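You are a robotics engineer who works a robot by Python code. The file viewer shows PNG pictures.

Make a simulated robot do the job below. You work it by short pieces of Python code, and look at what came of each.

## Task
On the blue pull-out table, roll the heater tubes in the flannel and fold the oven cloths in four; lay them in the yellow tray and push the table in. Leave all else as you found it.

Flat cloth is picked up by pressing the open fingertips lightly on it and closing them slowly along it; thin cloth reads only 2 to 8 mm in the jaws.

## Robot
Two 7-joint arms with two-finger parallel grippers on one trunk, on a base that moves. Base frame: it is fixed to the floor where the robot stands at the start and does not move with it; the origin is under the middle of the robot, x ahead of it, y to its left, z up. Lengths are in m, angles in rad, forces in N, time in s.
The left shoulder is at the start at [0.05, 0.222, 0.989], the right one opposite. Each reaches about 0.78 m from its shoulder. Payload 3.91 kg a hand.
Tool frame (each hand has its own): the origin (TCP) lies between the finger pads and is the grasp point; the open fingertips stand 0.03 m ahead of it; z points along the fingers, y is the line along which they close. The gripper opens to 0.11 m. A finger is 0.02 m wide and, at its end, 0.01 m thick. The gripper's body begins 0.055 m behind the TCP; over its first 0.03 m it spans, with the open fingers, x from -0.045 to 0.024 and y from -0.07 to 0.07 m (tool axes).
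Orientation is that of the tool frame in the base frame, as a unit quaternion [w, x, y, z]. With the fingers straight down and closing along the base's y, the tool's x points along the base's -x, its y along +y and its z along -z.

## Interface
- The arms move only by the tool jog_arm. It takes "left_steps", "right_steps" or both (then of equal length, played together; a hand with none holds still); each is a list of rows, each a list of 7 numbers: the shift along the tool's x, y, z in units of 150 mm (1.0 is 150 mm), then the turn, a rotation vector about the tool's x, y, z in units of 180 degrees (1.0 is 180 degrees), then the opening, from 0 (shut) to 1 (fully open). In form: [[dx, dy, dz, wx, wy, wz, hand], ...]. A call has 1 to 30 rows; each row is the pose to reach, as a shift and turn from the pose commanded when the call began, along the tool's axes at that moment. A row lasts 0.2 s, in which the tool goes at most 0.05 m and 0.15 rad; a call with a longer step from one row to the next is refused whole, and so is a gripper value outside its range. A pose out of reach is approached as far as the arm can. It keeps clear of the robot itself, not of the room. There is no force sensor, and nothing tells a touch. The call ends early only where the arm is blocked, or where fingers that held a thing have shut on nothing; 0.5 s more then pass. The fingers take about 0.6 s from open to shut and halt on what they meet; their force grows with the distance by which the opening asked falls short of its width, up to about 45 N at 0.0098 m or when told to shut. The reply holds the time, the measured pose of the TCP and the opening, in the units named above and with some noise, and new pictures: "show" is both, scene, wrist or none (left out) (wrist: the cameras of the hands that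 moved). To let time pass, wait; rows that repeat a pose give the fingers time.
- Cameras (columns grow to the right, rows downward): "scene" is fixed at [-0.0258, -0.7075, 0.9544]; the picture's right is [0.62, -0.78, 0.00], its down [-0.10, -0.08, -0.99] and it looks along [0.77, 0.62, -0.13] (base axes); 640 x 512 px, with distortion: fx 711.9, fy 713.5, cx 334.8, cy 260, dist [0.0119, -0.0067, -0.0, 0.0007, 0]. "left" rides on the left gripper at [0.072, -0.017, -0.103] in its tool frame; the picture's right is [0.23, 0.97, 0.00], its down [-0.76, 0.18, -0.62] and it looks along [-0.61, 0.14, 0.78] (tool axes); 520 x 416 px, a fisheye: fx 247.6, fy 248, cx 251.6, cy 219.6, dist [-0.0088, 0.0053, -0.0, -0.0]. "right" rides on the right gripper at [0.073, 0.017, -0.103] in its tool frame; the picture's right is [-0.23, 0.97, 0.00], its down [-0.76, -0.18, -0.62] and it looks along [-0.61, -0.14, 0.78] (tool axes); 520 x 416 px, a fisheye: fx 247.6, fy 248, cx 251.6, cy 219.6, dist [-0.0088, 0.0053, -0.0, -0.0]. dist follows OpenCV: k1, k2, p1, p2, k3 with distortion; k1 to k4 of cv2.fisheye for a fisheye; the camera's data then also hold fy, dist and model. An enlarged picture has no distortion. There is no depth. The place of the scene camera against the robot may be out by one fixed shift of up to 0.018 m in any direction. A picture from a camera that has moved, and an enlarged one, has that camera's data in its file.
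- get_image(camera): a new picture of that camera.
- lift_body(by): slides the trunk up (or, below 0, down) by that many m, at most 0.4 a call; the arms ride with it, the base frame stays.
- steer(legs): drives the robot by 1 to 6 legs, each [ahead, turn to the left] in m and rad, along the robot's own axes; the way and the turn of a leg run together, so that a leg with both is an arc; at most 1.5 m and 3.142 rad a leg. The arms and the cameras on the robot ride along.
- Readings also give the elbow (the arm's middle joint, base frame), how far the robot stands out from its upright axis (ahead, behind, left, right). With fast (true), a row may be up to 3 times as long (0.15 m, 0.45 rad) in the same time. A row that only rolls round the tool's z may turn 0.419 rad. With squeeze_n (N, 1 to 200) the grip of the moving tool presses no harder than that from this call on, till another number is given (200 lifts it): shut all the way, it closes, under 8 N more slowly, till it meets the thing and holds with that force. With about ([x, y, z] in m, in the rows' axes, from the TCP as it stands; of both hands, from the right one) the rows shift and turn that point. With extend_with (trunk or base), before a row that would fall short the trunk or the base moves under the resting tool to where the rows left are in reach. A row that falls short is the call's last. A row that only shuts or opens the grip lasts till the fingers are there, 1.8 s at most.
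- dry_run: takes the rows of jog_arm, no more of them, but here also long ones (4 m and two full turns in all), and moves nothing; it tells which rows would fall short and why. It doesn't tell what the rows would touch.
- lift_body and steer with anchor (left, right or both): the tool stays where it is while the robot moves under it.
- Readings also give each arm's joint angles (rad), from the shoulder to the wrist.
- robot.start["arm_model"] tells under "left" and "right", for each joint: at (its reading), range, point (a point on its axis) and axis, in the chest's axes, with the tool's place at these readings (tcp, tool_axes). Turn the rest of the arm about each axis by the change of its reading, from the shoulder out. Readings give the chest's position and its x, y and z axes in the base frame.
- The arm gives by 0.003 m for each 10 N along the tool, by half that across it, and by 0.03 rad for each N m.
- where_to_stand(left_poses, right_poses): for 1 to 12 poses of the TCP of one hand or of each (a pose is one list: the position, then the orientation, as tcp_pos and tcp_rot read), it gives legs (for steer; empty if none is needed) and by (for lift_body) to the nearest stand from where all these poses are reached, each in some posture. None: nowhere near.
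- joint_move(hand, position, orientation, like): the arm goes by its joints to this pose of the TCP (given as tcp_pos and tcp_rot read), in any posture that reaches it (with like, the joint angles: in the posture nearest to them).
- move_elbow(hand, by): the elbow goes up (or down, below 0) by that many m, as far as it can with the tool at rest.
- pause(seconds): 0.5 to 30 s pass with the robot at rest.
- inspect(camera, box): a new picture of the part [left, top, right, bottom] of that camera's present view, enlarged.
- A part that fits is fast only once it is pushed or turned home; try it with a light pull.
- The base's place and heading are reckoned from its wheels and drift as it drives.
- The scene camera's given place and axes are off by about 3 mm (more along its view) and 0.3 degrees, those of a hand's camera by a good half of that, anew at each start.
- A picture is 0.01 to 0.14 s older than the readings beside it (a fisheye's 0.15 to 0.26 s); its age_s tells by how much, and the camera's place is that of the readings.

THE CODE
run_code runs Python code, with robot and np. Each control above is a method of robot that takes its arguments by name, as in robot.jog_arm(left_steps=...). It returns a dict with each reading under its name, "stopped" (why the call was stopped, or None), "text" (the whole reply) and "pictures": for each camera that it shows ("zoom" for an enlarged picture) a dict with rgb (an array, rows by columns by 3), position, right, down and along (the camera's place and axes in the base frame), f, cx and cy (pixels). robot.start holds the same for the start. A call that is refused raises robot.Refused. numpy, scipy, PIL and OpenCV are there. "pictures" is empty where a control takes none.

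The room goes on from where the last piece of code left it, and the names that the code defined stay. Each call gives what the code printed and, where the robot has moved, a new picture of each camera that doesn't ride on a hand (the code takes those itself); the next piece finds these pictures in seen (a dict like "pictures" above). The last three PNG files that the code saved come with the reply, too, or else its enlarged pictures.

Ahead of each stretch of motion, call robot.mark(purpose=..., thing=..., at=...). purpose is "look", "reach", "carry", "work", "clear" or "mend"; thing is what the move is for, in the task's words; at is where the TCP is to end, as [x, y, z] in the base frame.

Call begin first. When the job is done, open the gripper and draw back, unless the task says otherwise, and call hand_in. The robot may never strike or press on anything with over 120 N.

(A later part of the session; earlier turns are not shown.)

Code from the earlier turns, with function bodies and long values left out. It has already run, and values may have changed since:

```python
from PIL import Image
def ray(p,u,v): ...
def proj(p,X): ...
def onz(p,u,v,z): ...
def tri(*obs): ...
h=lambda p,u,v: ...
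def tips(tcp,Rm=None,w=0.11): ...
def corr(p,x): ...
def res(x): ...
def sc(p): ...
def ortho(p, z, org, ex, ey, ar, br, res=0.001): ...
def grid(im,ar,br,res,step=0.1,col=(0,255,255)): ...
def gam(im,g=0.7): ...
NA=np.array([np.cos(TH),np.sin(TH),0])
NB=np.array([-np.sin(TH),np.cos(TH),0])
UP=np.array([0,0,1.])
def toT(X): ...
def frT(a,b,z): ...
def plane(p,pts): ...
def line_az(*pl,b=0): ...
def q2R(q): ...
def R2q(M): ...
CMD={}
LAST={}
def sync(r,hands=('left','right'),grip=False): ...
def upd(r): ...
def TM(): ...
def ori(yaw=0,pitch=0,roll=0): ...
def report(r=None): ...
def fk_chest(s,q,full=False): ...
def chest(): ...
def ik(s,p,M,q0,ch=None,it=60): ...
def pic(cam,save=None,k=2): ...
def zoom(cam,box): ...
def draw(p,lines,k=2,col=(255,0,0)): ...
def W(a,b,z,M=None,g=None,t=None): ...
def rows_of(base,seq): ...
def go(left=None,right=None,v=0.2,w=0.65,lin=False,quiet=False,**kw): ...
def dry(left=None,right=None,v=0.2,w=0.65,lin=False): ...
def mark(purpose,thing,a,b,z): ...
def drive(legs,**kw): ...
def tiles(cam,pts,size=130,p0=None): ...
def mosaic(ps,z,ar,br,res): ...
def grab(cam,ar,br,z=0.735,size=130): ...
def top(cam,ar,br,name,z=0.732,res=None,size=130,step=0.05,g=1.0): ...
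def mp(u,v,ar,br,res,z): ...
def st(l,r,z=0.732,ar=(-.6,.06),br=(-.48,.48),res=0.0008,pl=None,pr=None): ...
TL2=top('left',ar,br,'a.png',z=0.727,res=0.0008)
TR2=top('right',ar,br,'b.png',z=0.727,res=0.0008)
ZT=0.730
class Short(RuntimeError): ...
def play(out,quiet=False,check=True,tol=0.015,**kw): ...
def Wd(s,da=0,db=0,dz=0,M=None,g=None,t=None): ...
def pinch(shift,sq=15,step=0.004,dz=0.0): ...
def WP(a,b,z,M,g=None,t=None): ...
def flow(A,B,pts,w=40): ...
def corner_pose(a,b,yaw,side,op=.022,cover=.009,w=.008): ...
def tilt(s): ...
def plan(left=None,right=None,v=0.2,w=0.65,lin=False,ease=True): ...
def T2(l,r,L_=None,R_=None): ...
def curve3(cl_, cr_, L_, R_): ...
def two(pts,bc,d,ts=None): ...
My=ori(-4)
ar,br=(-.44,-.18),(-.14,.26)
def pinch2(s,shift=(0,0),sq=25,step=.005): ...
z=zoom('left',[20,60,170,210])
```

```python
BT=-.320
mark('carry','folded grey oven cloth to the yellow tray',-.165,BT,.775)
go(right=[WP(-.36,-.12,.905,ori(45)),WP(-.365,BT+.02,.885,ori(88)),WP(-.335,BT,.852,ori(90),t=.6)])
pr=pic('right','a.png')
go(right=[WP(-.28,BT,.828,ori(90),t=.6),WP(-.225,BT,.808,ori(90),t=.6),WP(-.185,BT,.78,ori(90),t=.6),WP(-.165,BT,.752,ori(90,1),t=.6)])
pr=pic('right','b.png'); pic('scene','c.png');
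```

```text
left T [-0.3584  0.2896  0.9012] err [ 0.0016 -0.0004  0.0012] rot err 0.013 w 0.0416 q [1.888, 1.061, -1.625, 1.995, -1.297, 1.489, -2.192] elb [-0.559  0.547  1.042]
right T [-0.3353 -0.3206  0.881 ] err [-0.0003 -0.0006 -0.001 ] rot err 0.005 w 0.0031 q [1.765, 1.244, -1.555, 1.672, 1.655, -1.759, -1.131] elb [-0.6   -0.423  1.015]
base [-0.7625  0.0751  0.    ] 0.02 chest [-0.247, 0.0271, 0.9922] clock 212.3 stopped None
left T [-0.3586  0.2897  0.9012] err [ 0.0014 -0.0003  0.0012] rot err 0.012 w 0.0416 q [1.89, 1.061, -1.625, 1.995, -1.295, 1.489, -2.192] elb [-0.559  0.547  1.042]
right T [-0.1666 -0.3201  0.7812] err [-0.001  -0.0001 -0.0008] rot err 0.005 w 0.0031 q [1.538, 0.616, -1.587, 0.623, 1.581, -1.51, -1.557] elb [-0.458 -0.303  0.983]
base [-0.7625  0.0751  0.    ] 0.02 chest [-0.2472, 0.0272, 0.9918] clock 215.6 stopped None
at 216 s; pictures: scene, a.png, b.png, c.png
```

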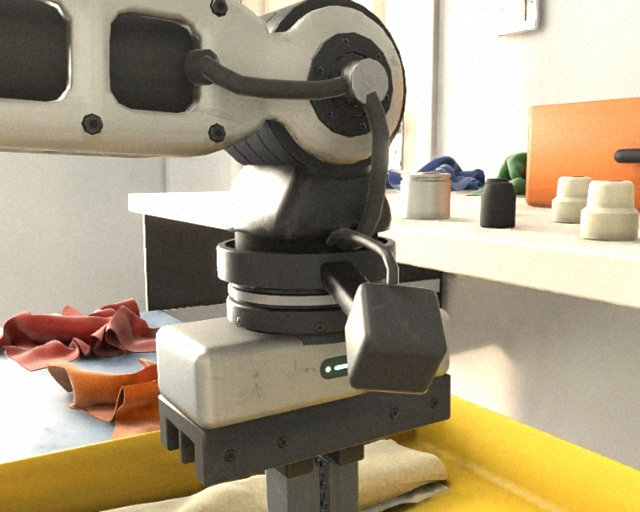

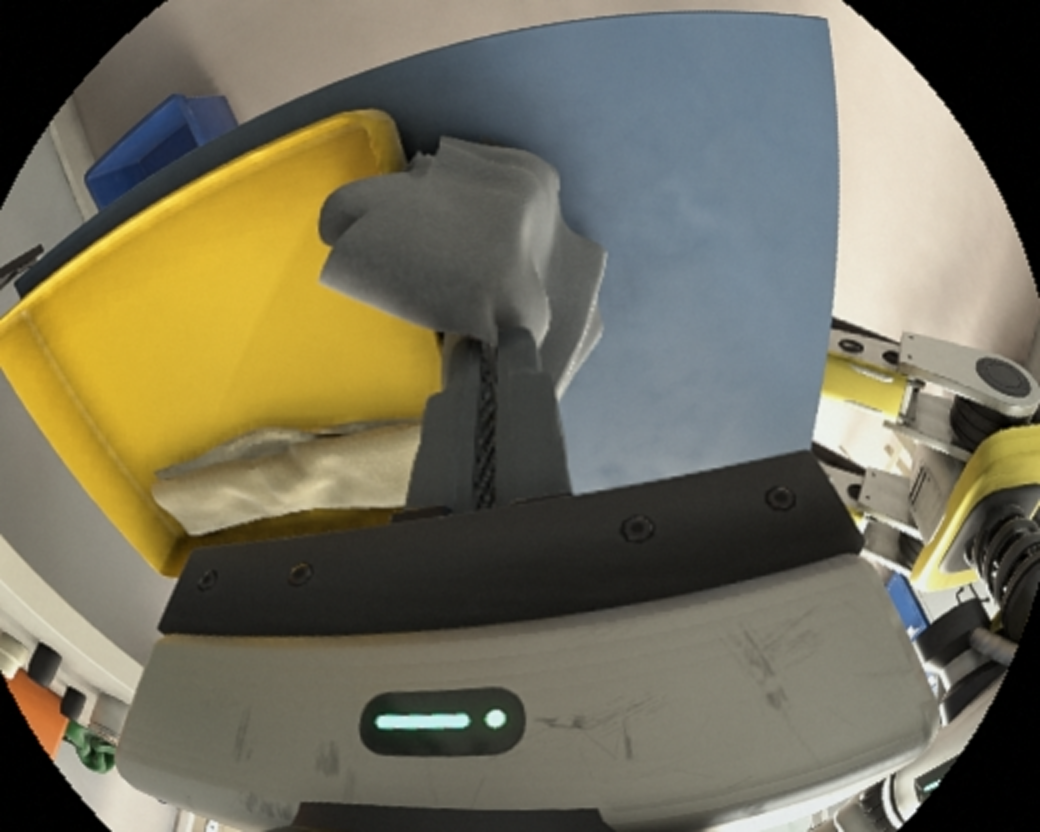

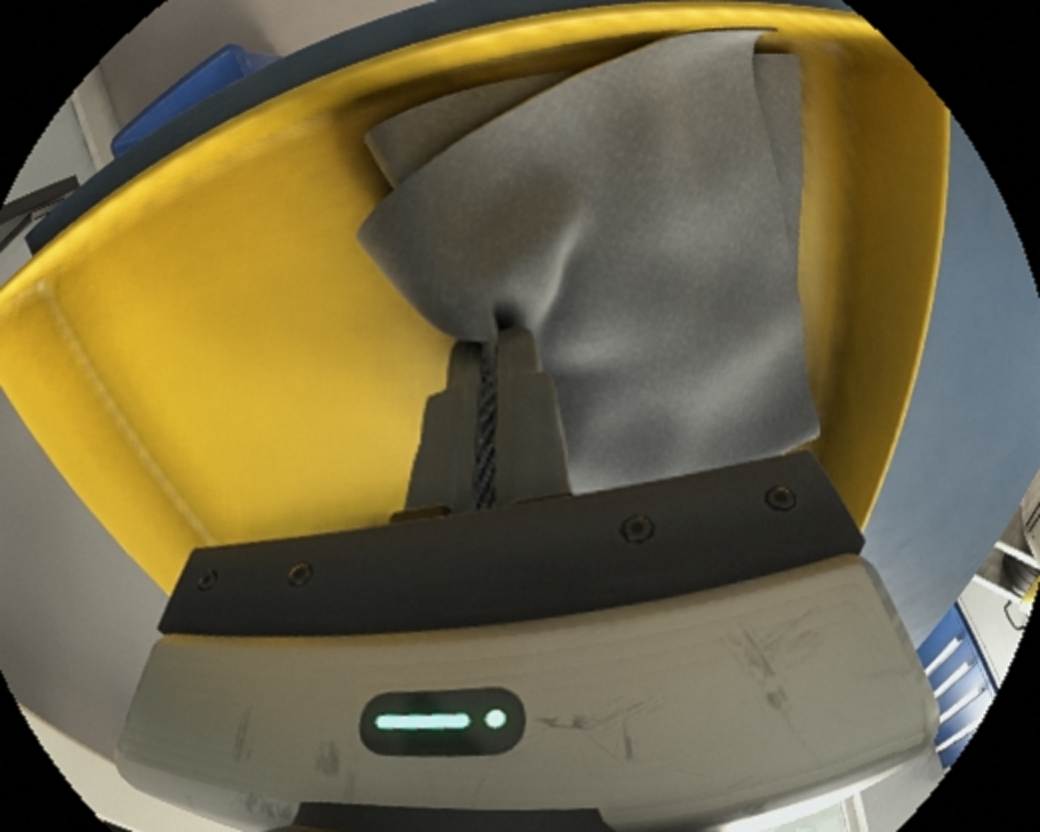

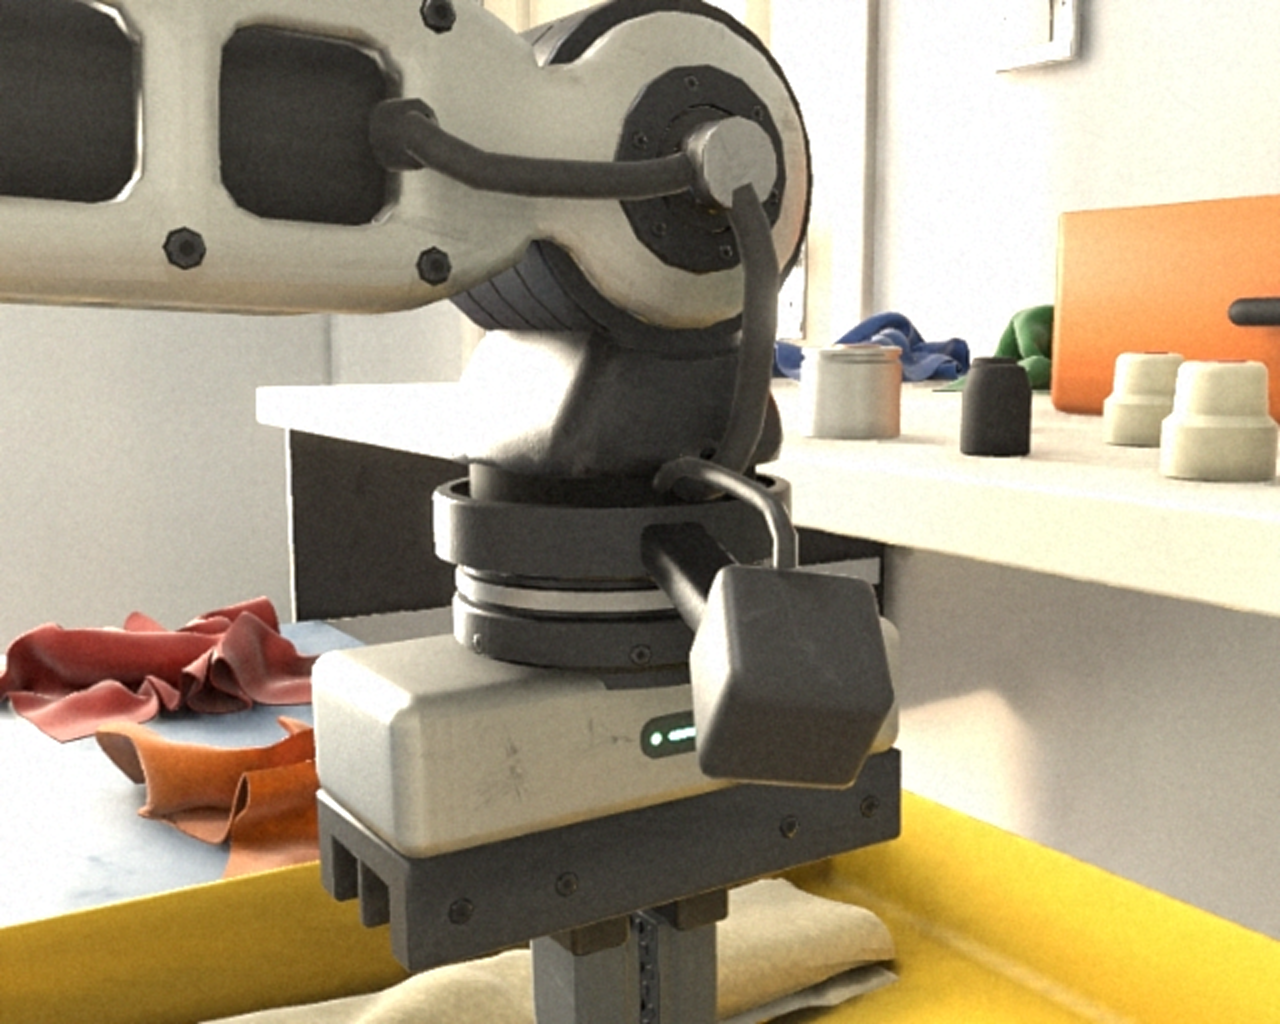

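```python
B1=top('right',(-.33,-.08),(-.45,-.20),'a.png',z=ZT+.008,size=180,step=.025,res=.00025)
```

```text
a.png res 0.00025 a=-0.0800-v*res b=-0.2000-u*res
at 216 s; pictures: a.png
```

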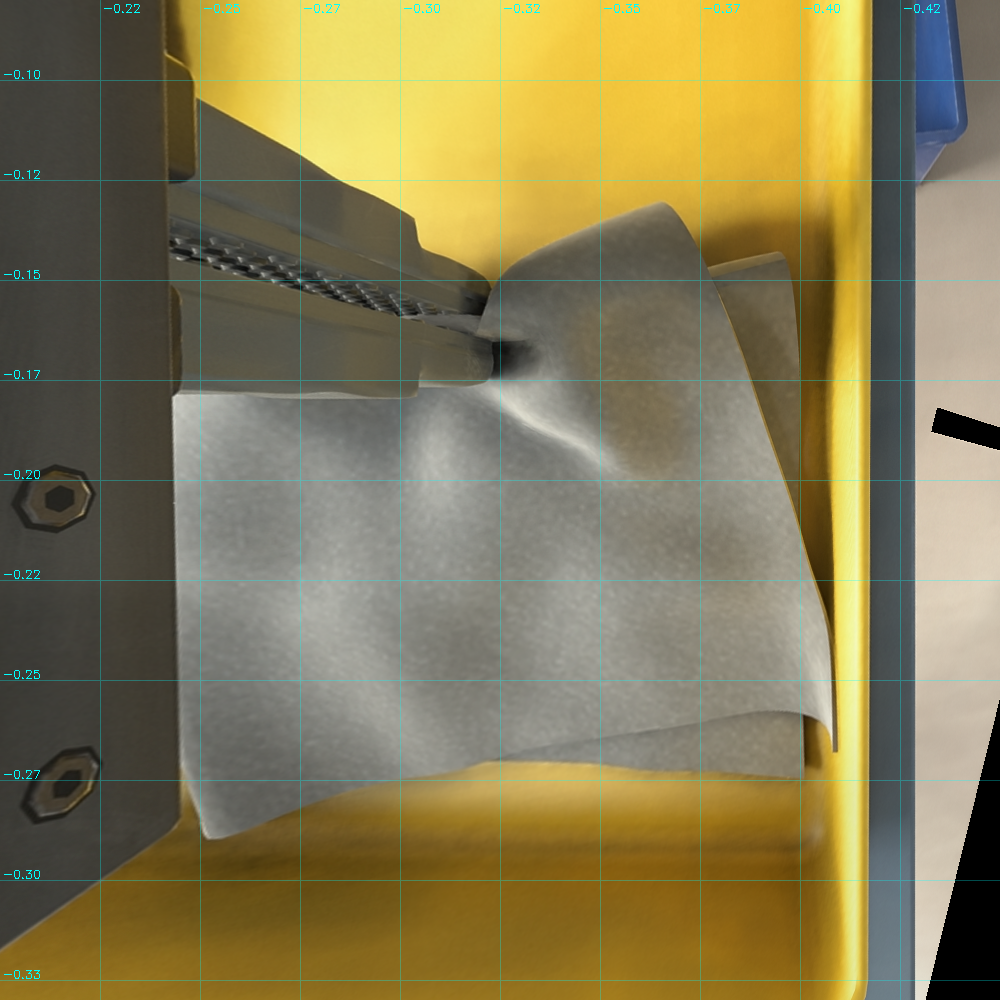

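```python
mark('carry','folded grey oven cloth to the far half of the tray',-.05,-.312,.772)
go(right=[WP(-.13,-.313,.750,ori(90,11),t=.6),WP(-.085,-.311,.749,ori(90,24),t=.6),WP(-.05,-.311,.748,ori(90,35),t=.6)])
pr=pic('right','b.png'); S4=pic('scene','c.png'); B1=top('right',(-.22,.05),(-.45,-.18),'a.png',z=ZT+.008,size=180,step=.025,res=.0003)
```

```text
left T [-0.3587  0.2898  0.9011] err [ 0.0013 -0.0002  0.0011] rot err 0.012 w 0.0416 q [1.89, 1.061, -1.625, 1.995, -1.295, 1.491, -2.192] elb [-0.559  0.547  1.042]
right T [-0.0675 -0.3113  0.7728] err [-0.0003 -0.0003  0.0002] rot err 0.001 w 0.0031 q [1.442, 0.635, -1.538, 0.693, 1.492, -0.855, -1.494] elb [-0.463 -0.308  0.96 ]
base [-0.7625  0.0751  0.    ] 0.02 chest [-0.2472, 0.0273, 0.9915] clock 218.4 stopped None
a.png res 0.0003 a=0.0500-v*res b=-0.1800-u*res
at 218 s; pictures: scene, b.png, c.png, a.png
```

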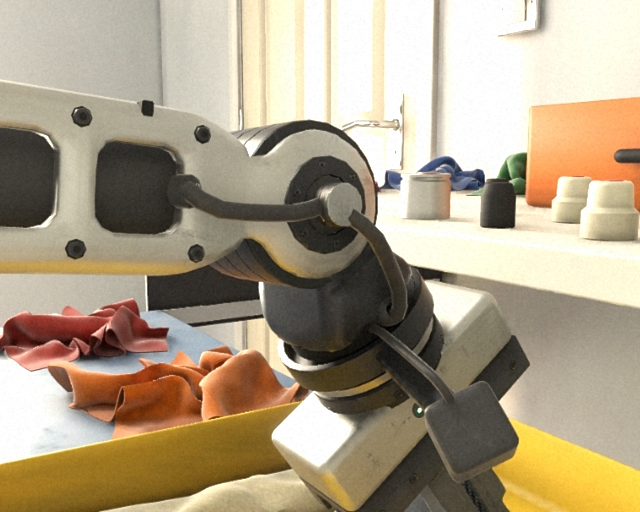

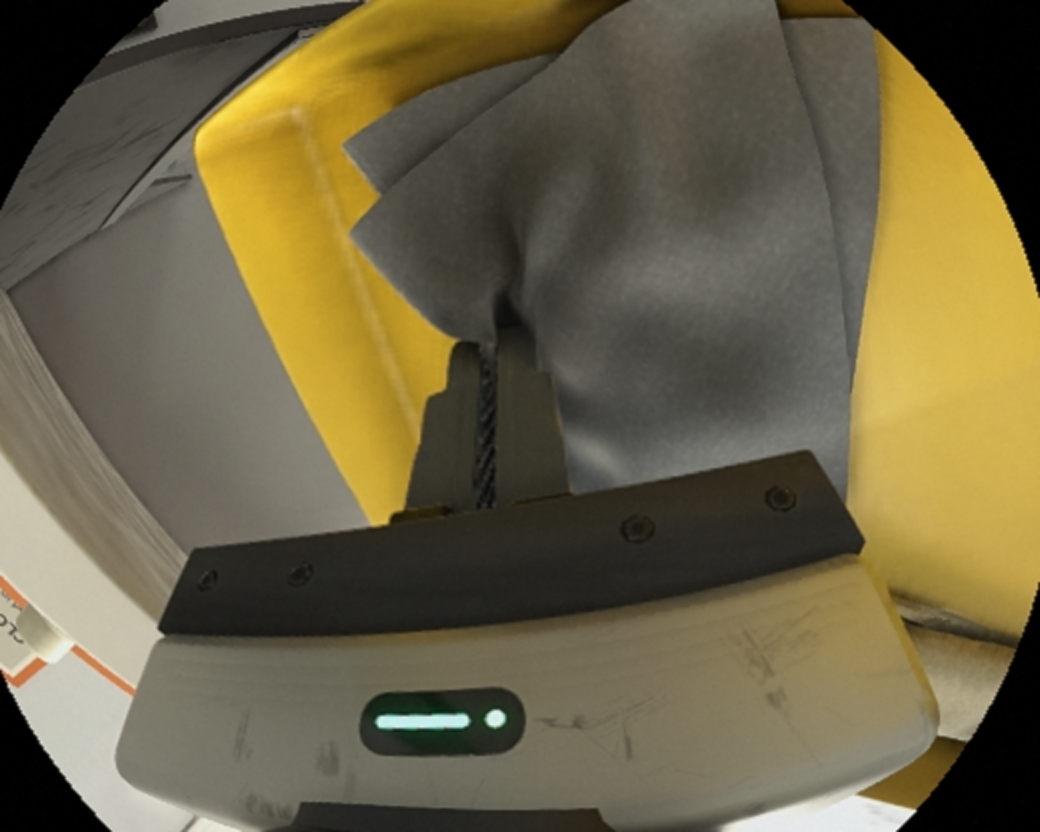

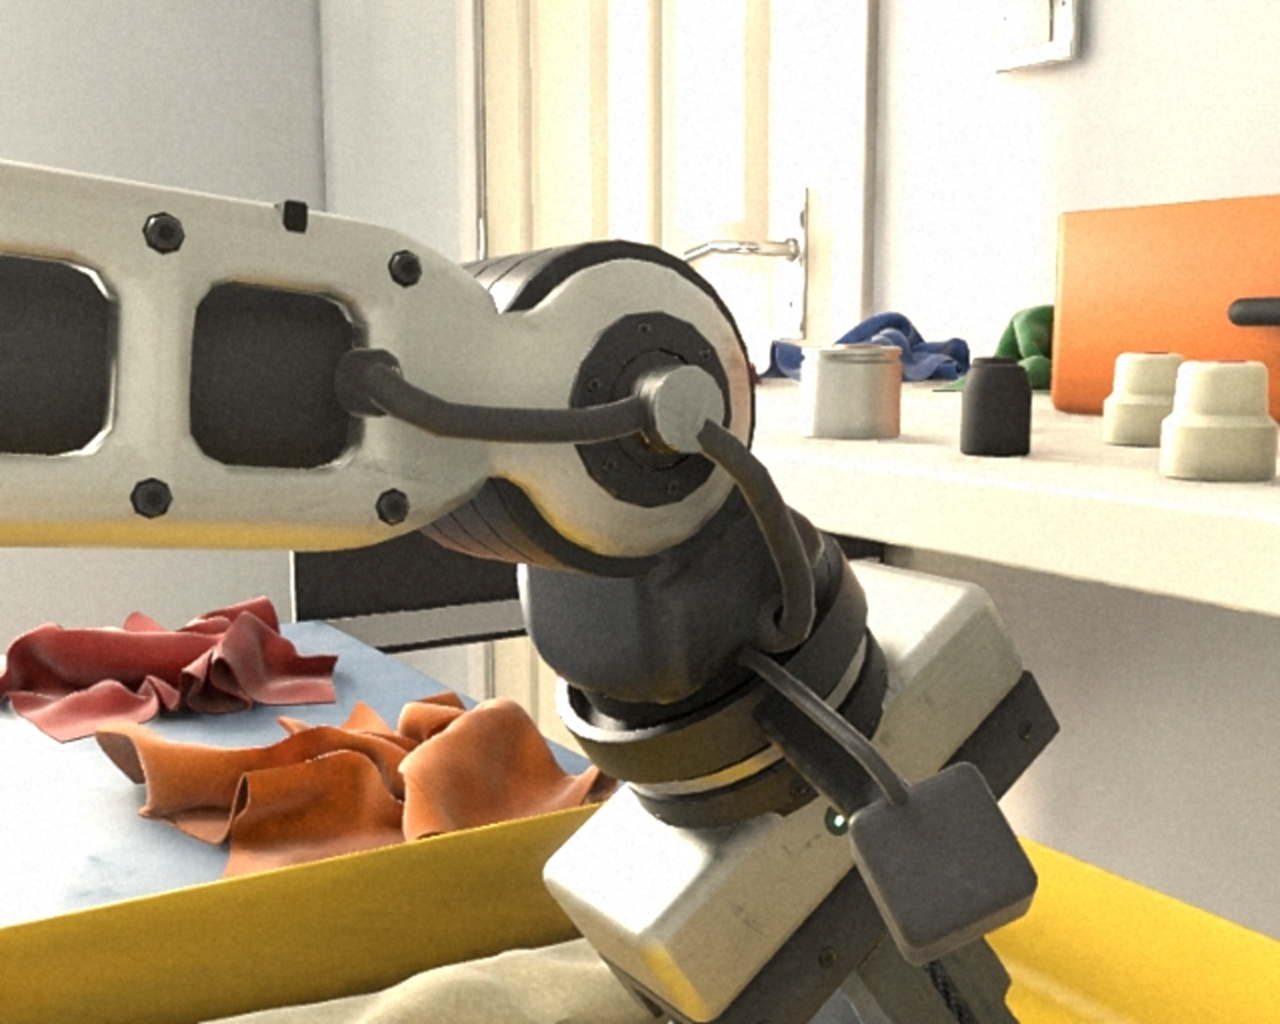

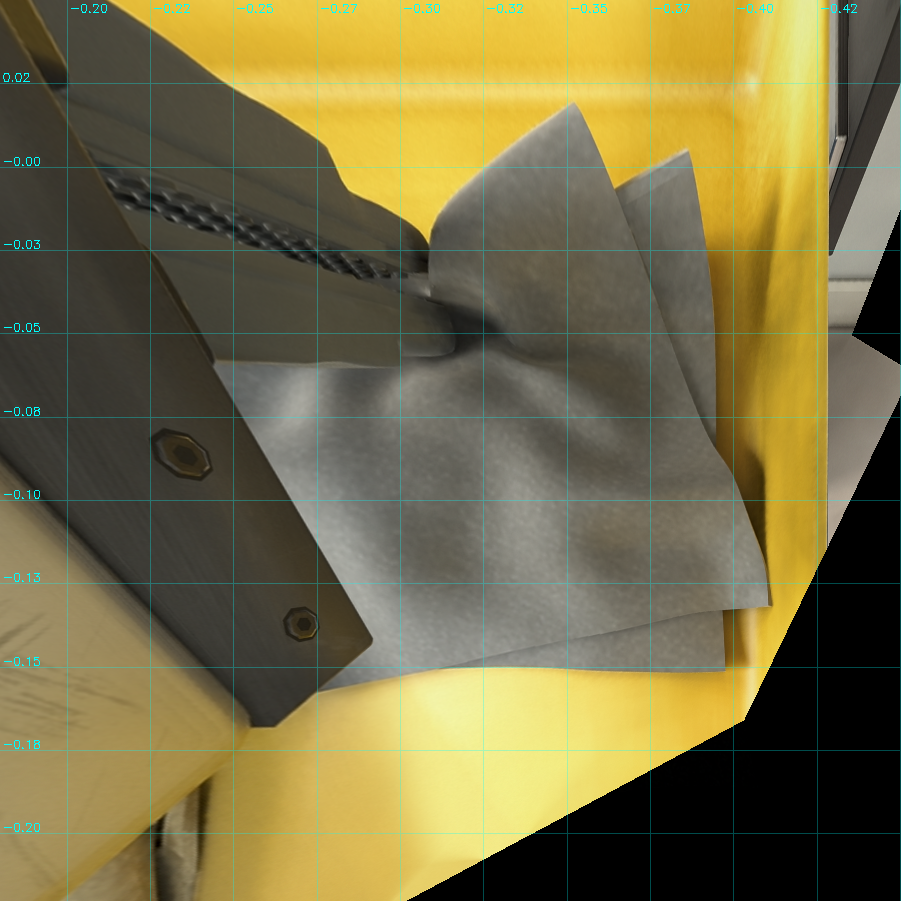

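```python
M35=ori(90,36)
go(right=[WP(-.036,-.311,.746,M35,t=.4)],quiet=True)
mark('clear','folded grey oven cloth',-.22,-.28,.90)
CMD['right'][2]=.004/.11
go(right=[WP(-.029,-.311,.752,M35,g=.024,t=.6),WP(-.052,-.311,.785,M35,t=.4),W(-.19,-.27,.90,ori(60,15),t=1.2)])
B1=top('right',(-.22,.05),(-.45,-.18),'a.png',z=ZT+.008,size=180,step=.025,res=.0003); z=zoom('scene',[330,400,640,512]); Image.fromarray(z['rgb']).resize((1280,1024)).save('b.png')
```

```text
left T [-0.3585  0.2897  0.9011] err [ 0.0015 -0.0003  0.0011] rot err 0.01 w 0.0416 q [1.887, 1.061, -1.627, 1.997, -1.297, 1.487, -2.192] elb [-0.559  0.548  1.042]
right T [-0.1911 -0.2708  0.8993] err [-0.0011 -0.0008 -0.0007] rot err 0.007 w 0.0238 q [1.74, 0.874, -1.539, 1.267, 1.522, -1.511, -0.651] elb [-0.509 -0.362  1.028]
base [-0.7624  0.0751  0.    ] 0.02 chest [-0.2471, 0.0272, 0.9929] clock 221.9 stopped None
a.png res 0.0003 a=0.0500-v*res b=-0.1800-u*res
at 222 s; pictures: scene, a.png, b.png
```

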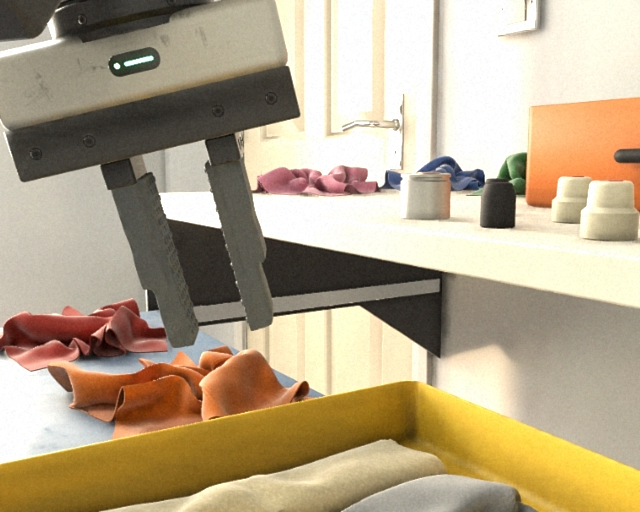

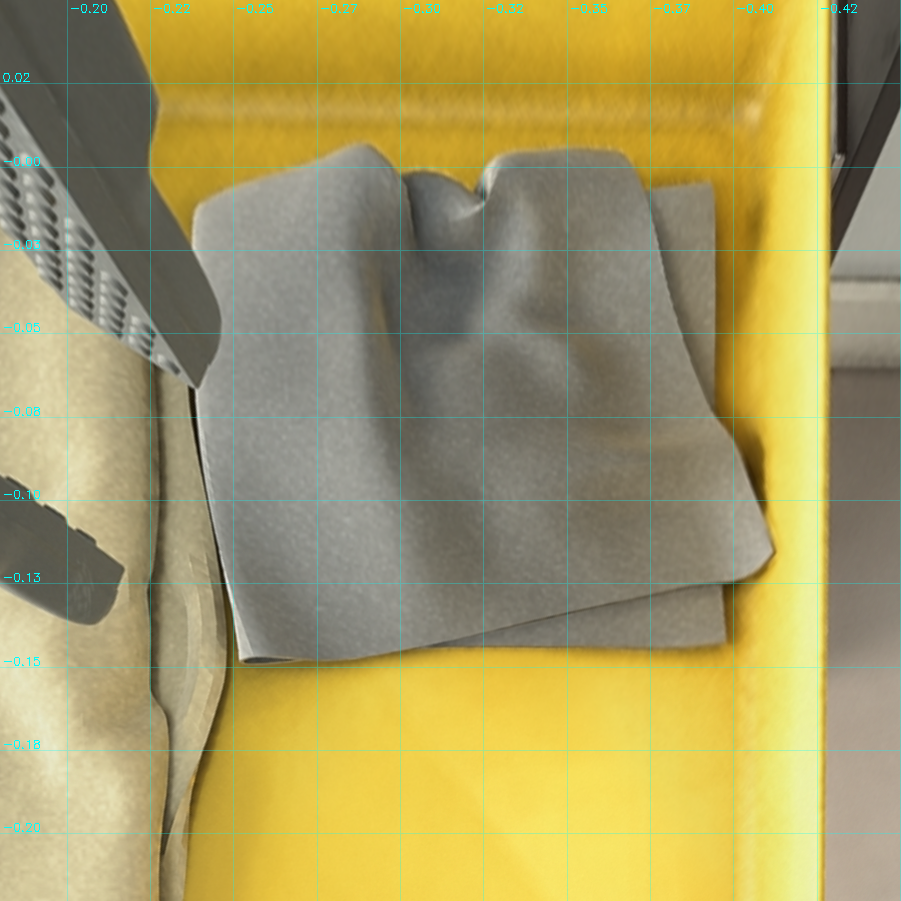

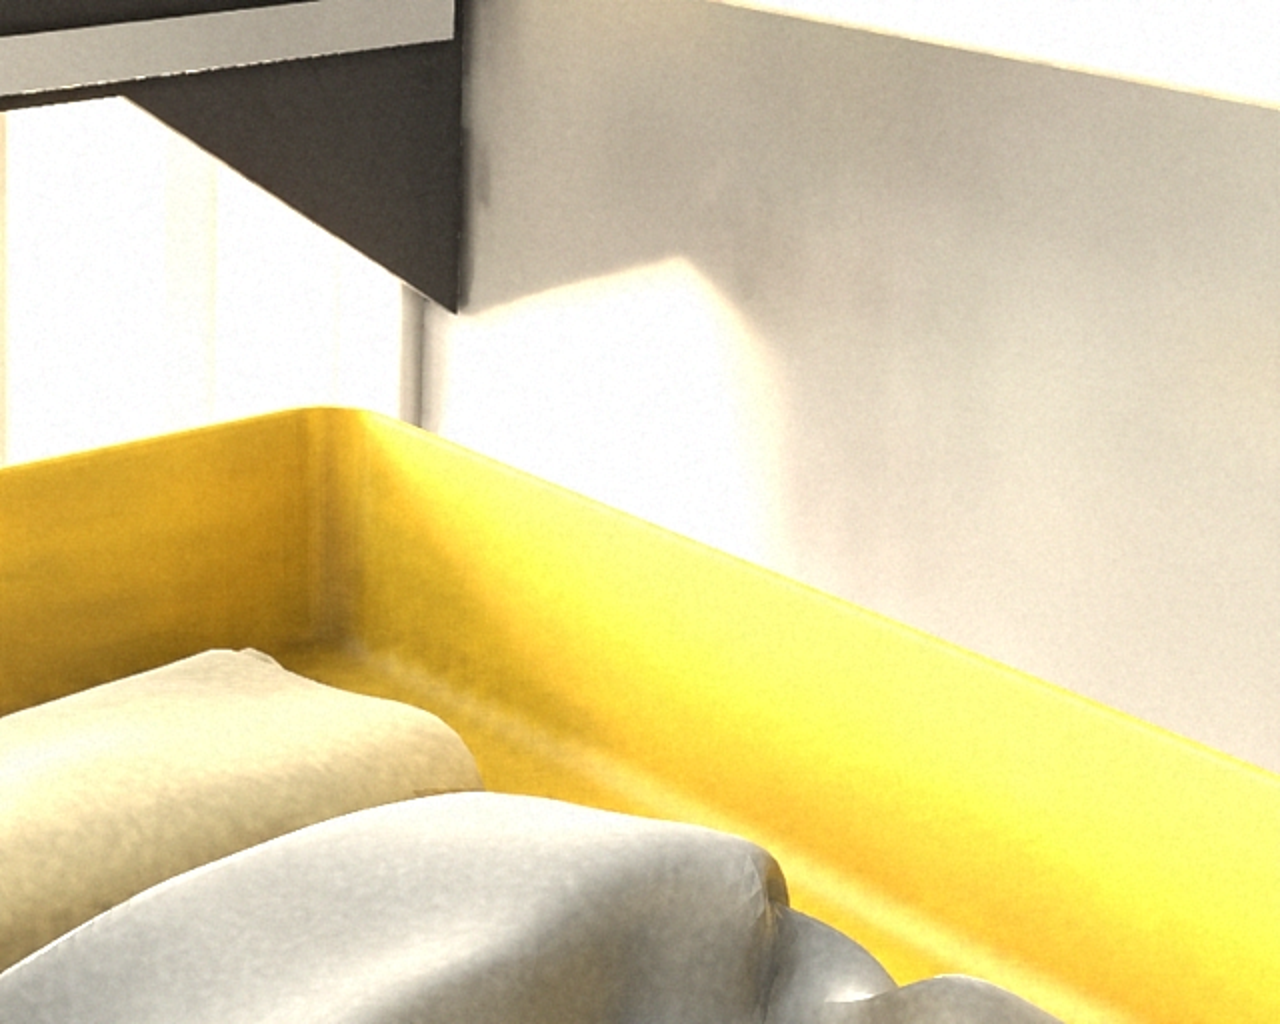

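```python
def onb(p,u,v,b):
    o,d=ray(p,u,v); t=(b-toT(o)[1])/(d@NB); return toT(o+t*d)
for u,v in[(480,792),(740,842),(200,885),(950,977)]:
    print([onb(z,(u-.5)/2,(v-.5)/2,b).round(3) for b in(-.27,-.29,-.34)])
ar,br=(-.24,.06),(-.10,.46)
im1=mosaic(TR2,.732,ar,br,.0004); im2=mosaic(TL2,.732,ar,br,.0004)
Image.fromarray(grid(im1,ar,br,.0004,.025)).save('a.png'); Image.fromarray(grid(im2,ar,br,.0004,.025)).save('b.png')
```

```text
[array([-0.051, -0.27 ,  0.77 ]), array([-0.069, -0.29 ,  0.782]), array([-0.114, -0.34 ,  0.813])]
[array([ 0.  , -0.27,  0.75]), array([-0.021, -0.29 ,  0.763]), array([-0.075, -0.34 ,  0.797])]
[array([-0.098, -0.27 ,  0.769]), array([-0.113, -0.29 ,  0.781]), array([-0.149, -0.34 ,  0.812])]
[array([ 0.048, -0.27 ,  0.715]), array([ 0.024, -0.29 ,  0.731]), array([-0.039, -0.34 ,  0.771])]
at 222 s; pictures: a.png, b.png
```

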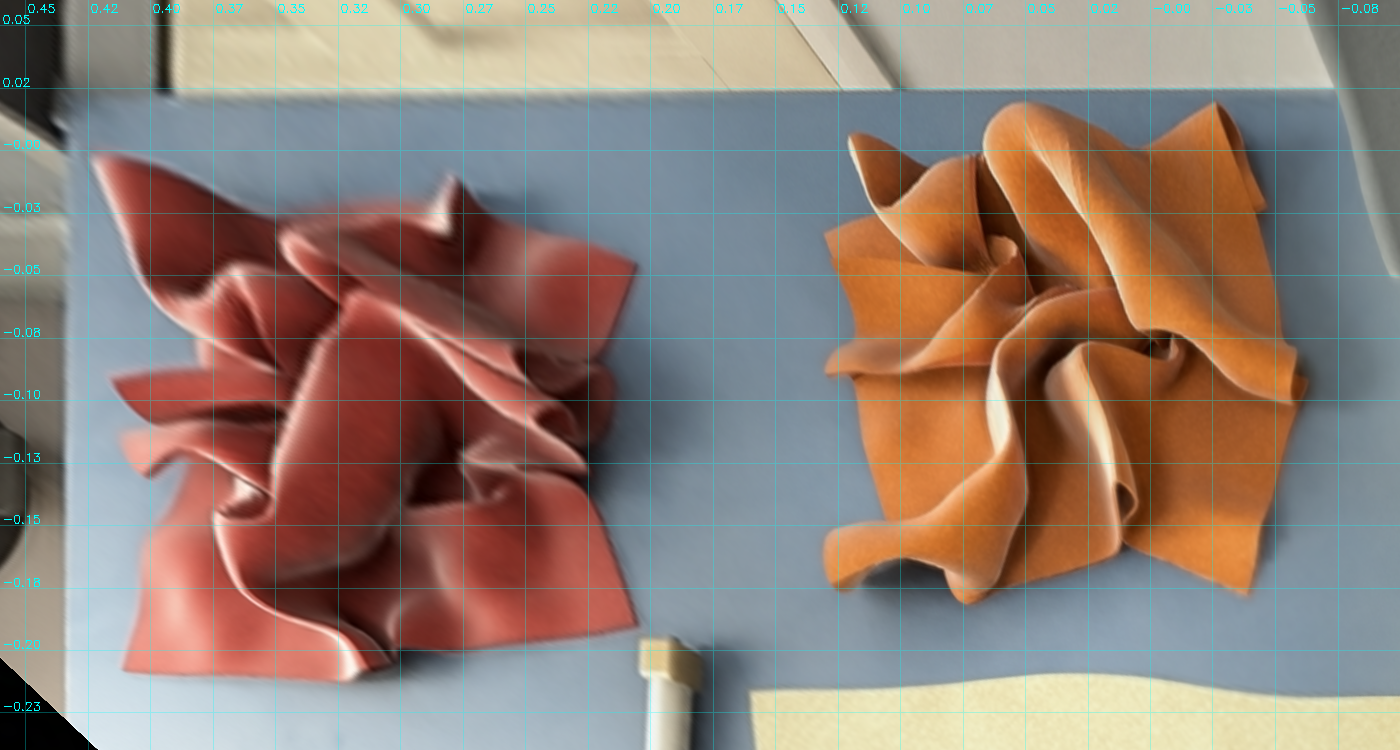

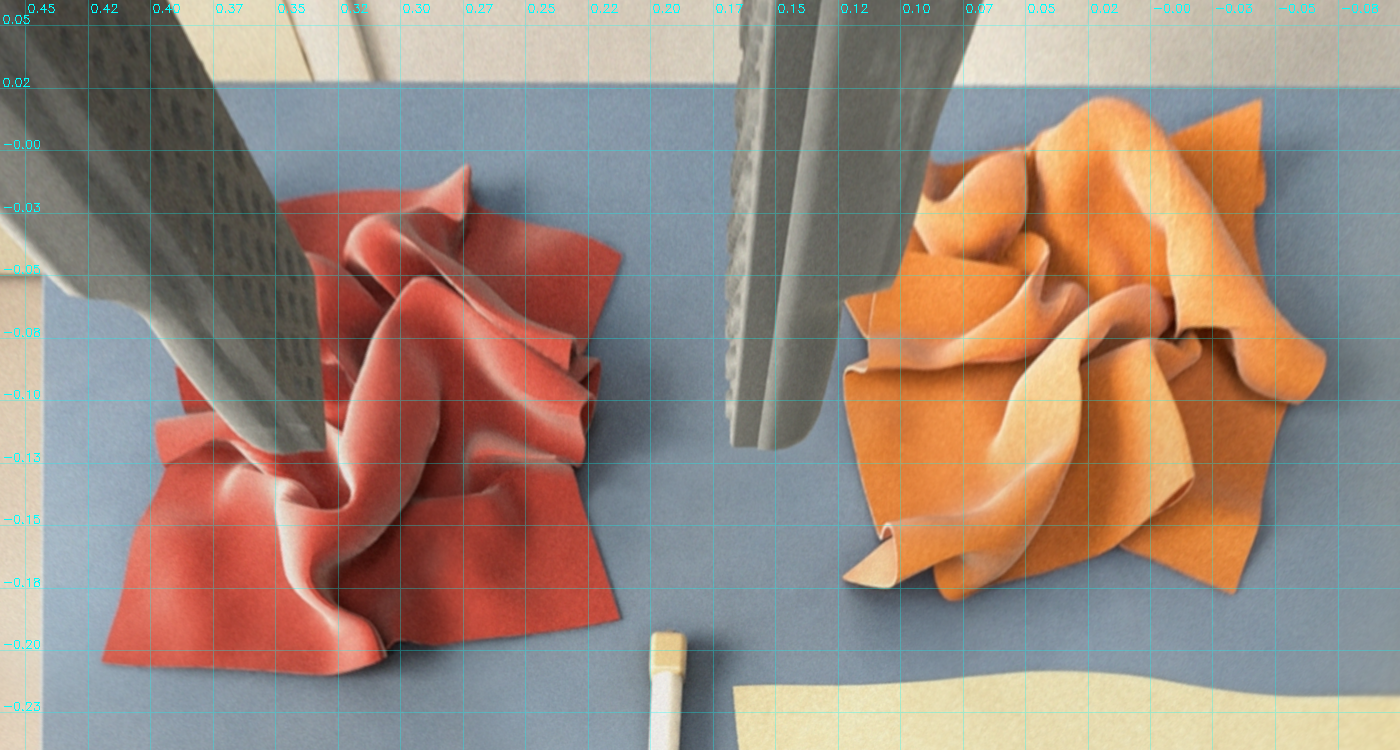

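```python
Ggrey1=B1
mark('reach','corners of the orange oven cloth',-.20,-.02,.84)
go(right=[W(-.21,-.15,.89,ori(25,8),.04),W(-.20,-.02,.85,ori(-8,0))],left=[W(-.29,.23,.88,ori(0,2,-4),.04),W(-.21,.16,.85,ori(0,0))])
ar,br=(-.22,-.02),(-.08,.18)
A1=top('left',ar,br,'a.png',z=ZT+.002,size=140,step=.025,res=.00025);B1=top('right',ar,br,'b.png',z=ZT+.002,size=140,step=.025,res=.00025)
z=zoom('scene',[30,330,200,440]); Image.fromarray(z['rgb']).resize((1280,1024)).save('c.png')
```

```text
left T [-0.2081  0.1597  0.8511] err [ 0.0019 -0.0003  0.0011] rot err 0.007 w 0.0416 q [1.747, 0.248, -1.724, 1.061, -1.375, 1.559, -2.342] elb [-0.424  0.352  1.04 ]
right T [-0.2    -0.0203  0.8498] err [-0.     -0.0003 -0.0002] rot err 0.003 w 0.0398 q [1.681, 0.262, -1.606, 1.021, 1.667, -1.62, 0.904] elb [-0.422 -0.205  1.024]
base [-0.7625  0.0751  0.    ] 0.02 chest [-0.2471, 0.0272, 0.992] clock 224.8 stopped None
a.png res 0.00025 a=-0.0200-v*res b=0.1800-u*res
b.png res 0.00025 a=-0.0200-v*res b=0.1800-u*res
at 225 s; pictures: scene, a.png, b.png, c.png
```

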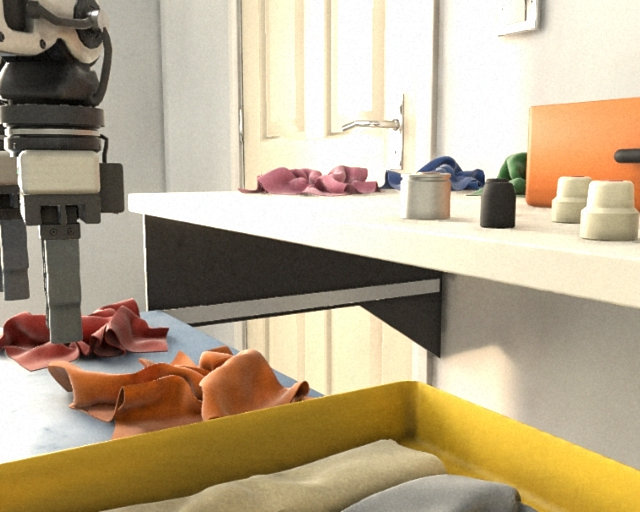

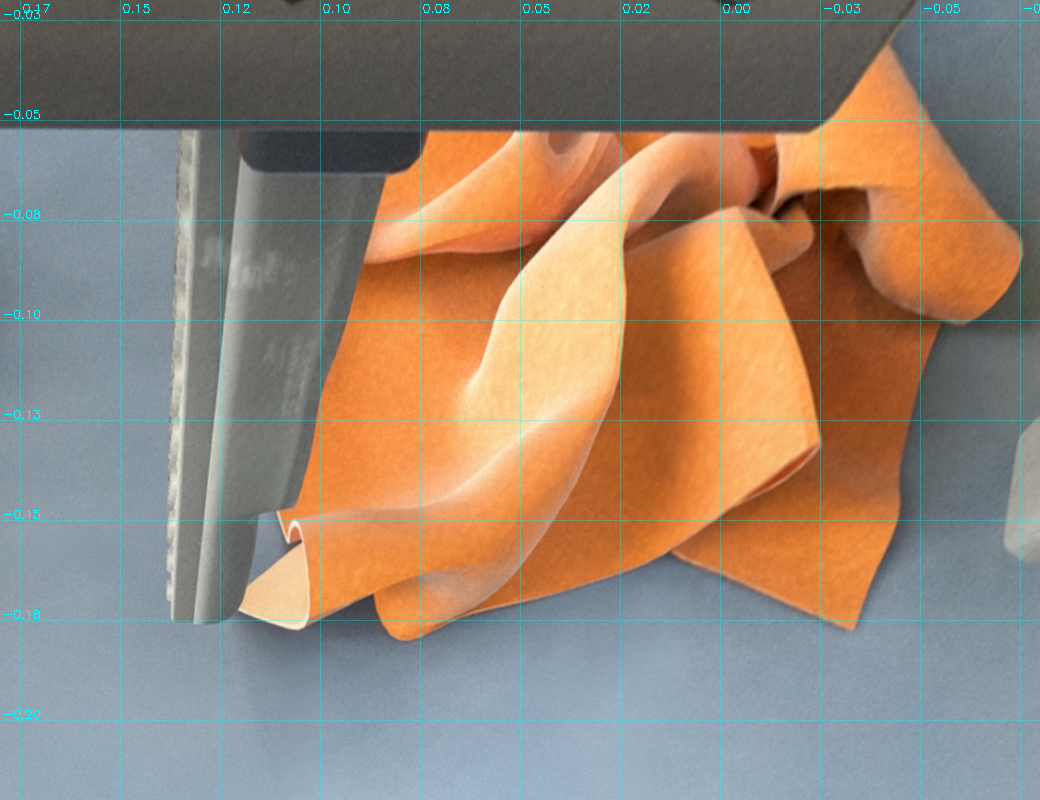

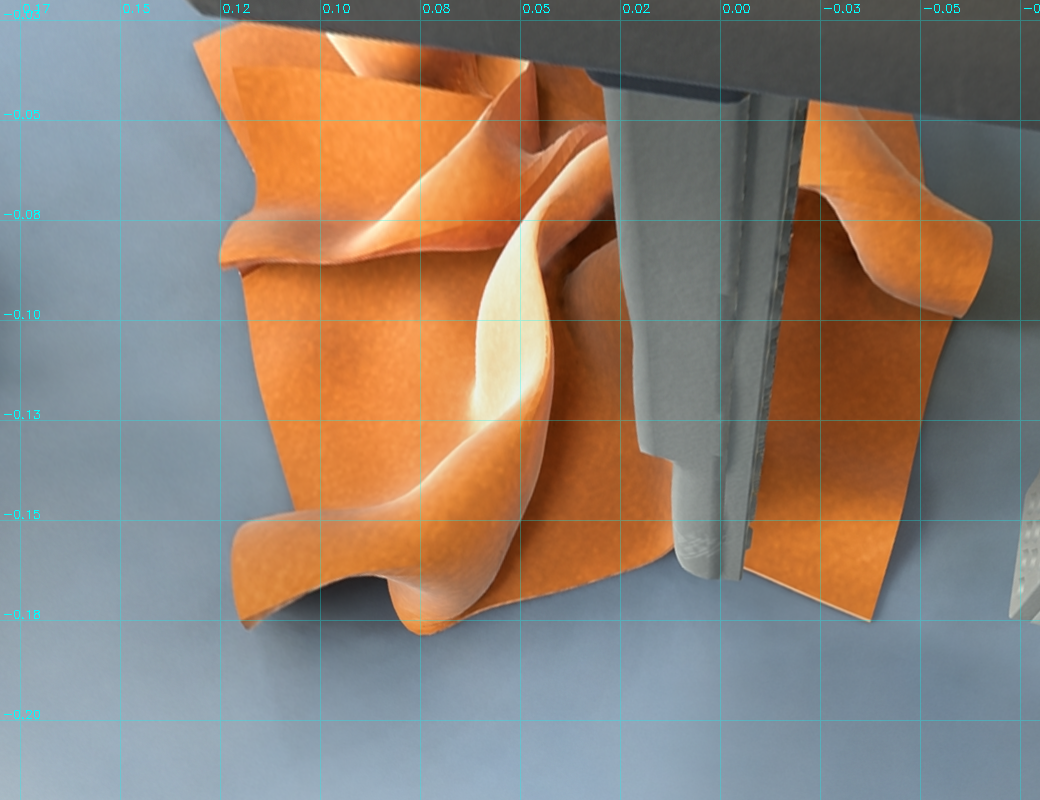

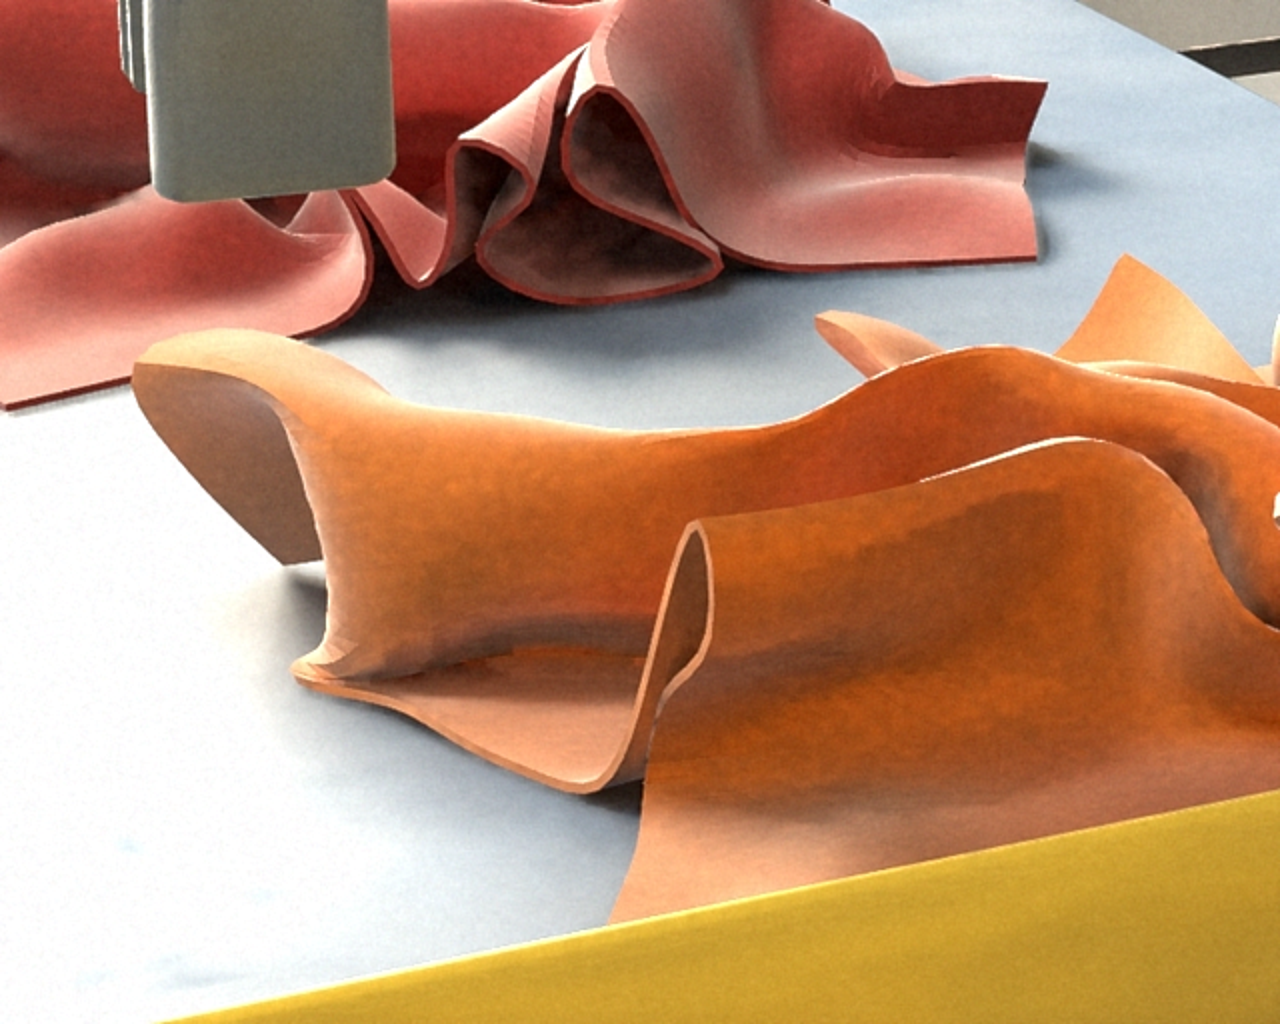

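```python
pl=pic('left','l.png'); pr=pic('right','r.png'); ps=pic('scene','s.png')
```

```text
at 225 s; pictures: l.png, r.png, s.png
```

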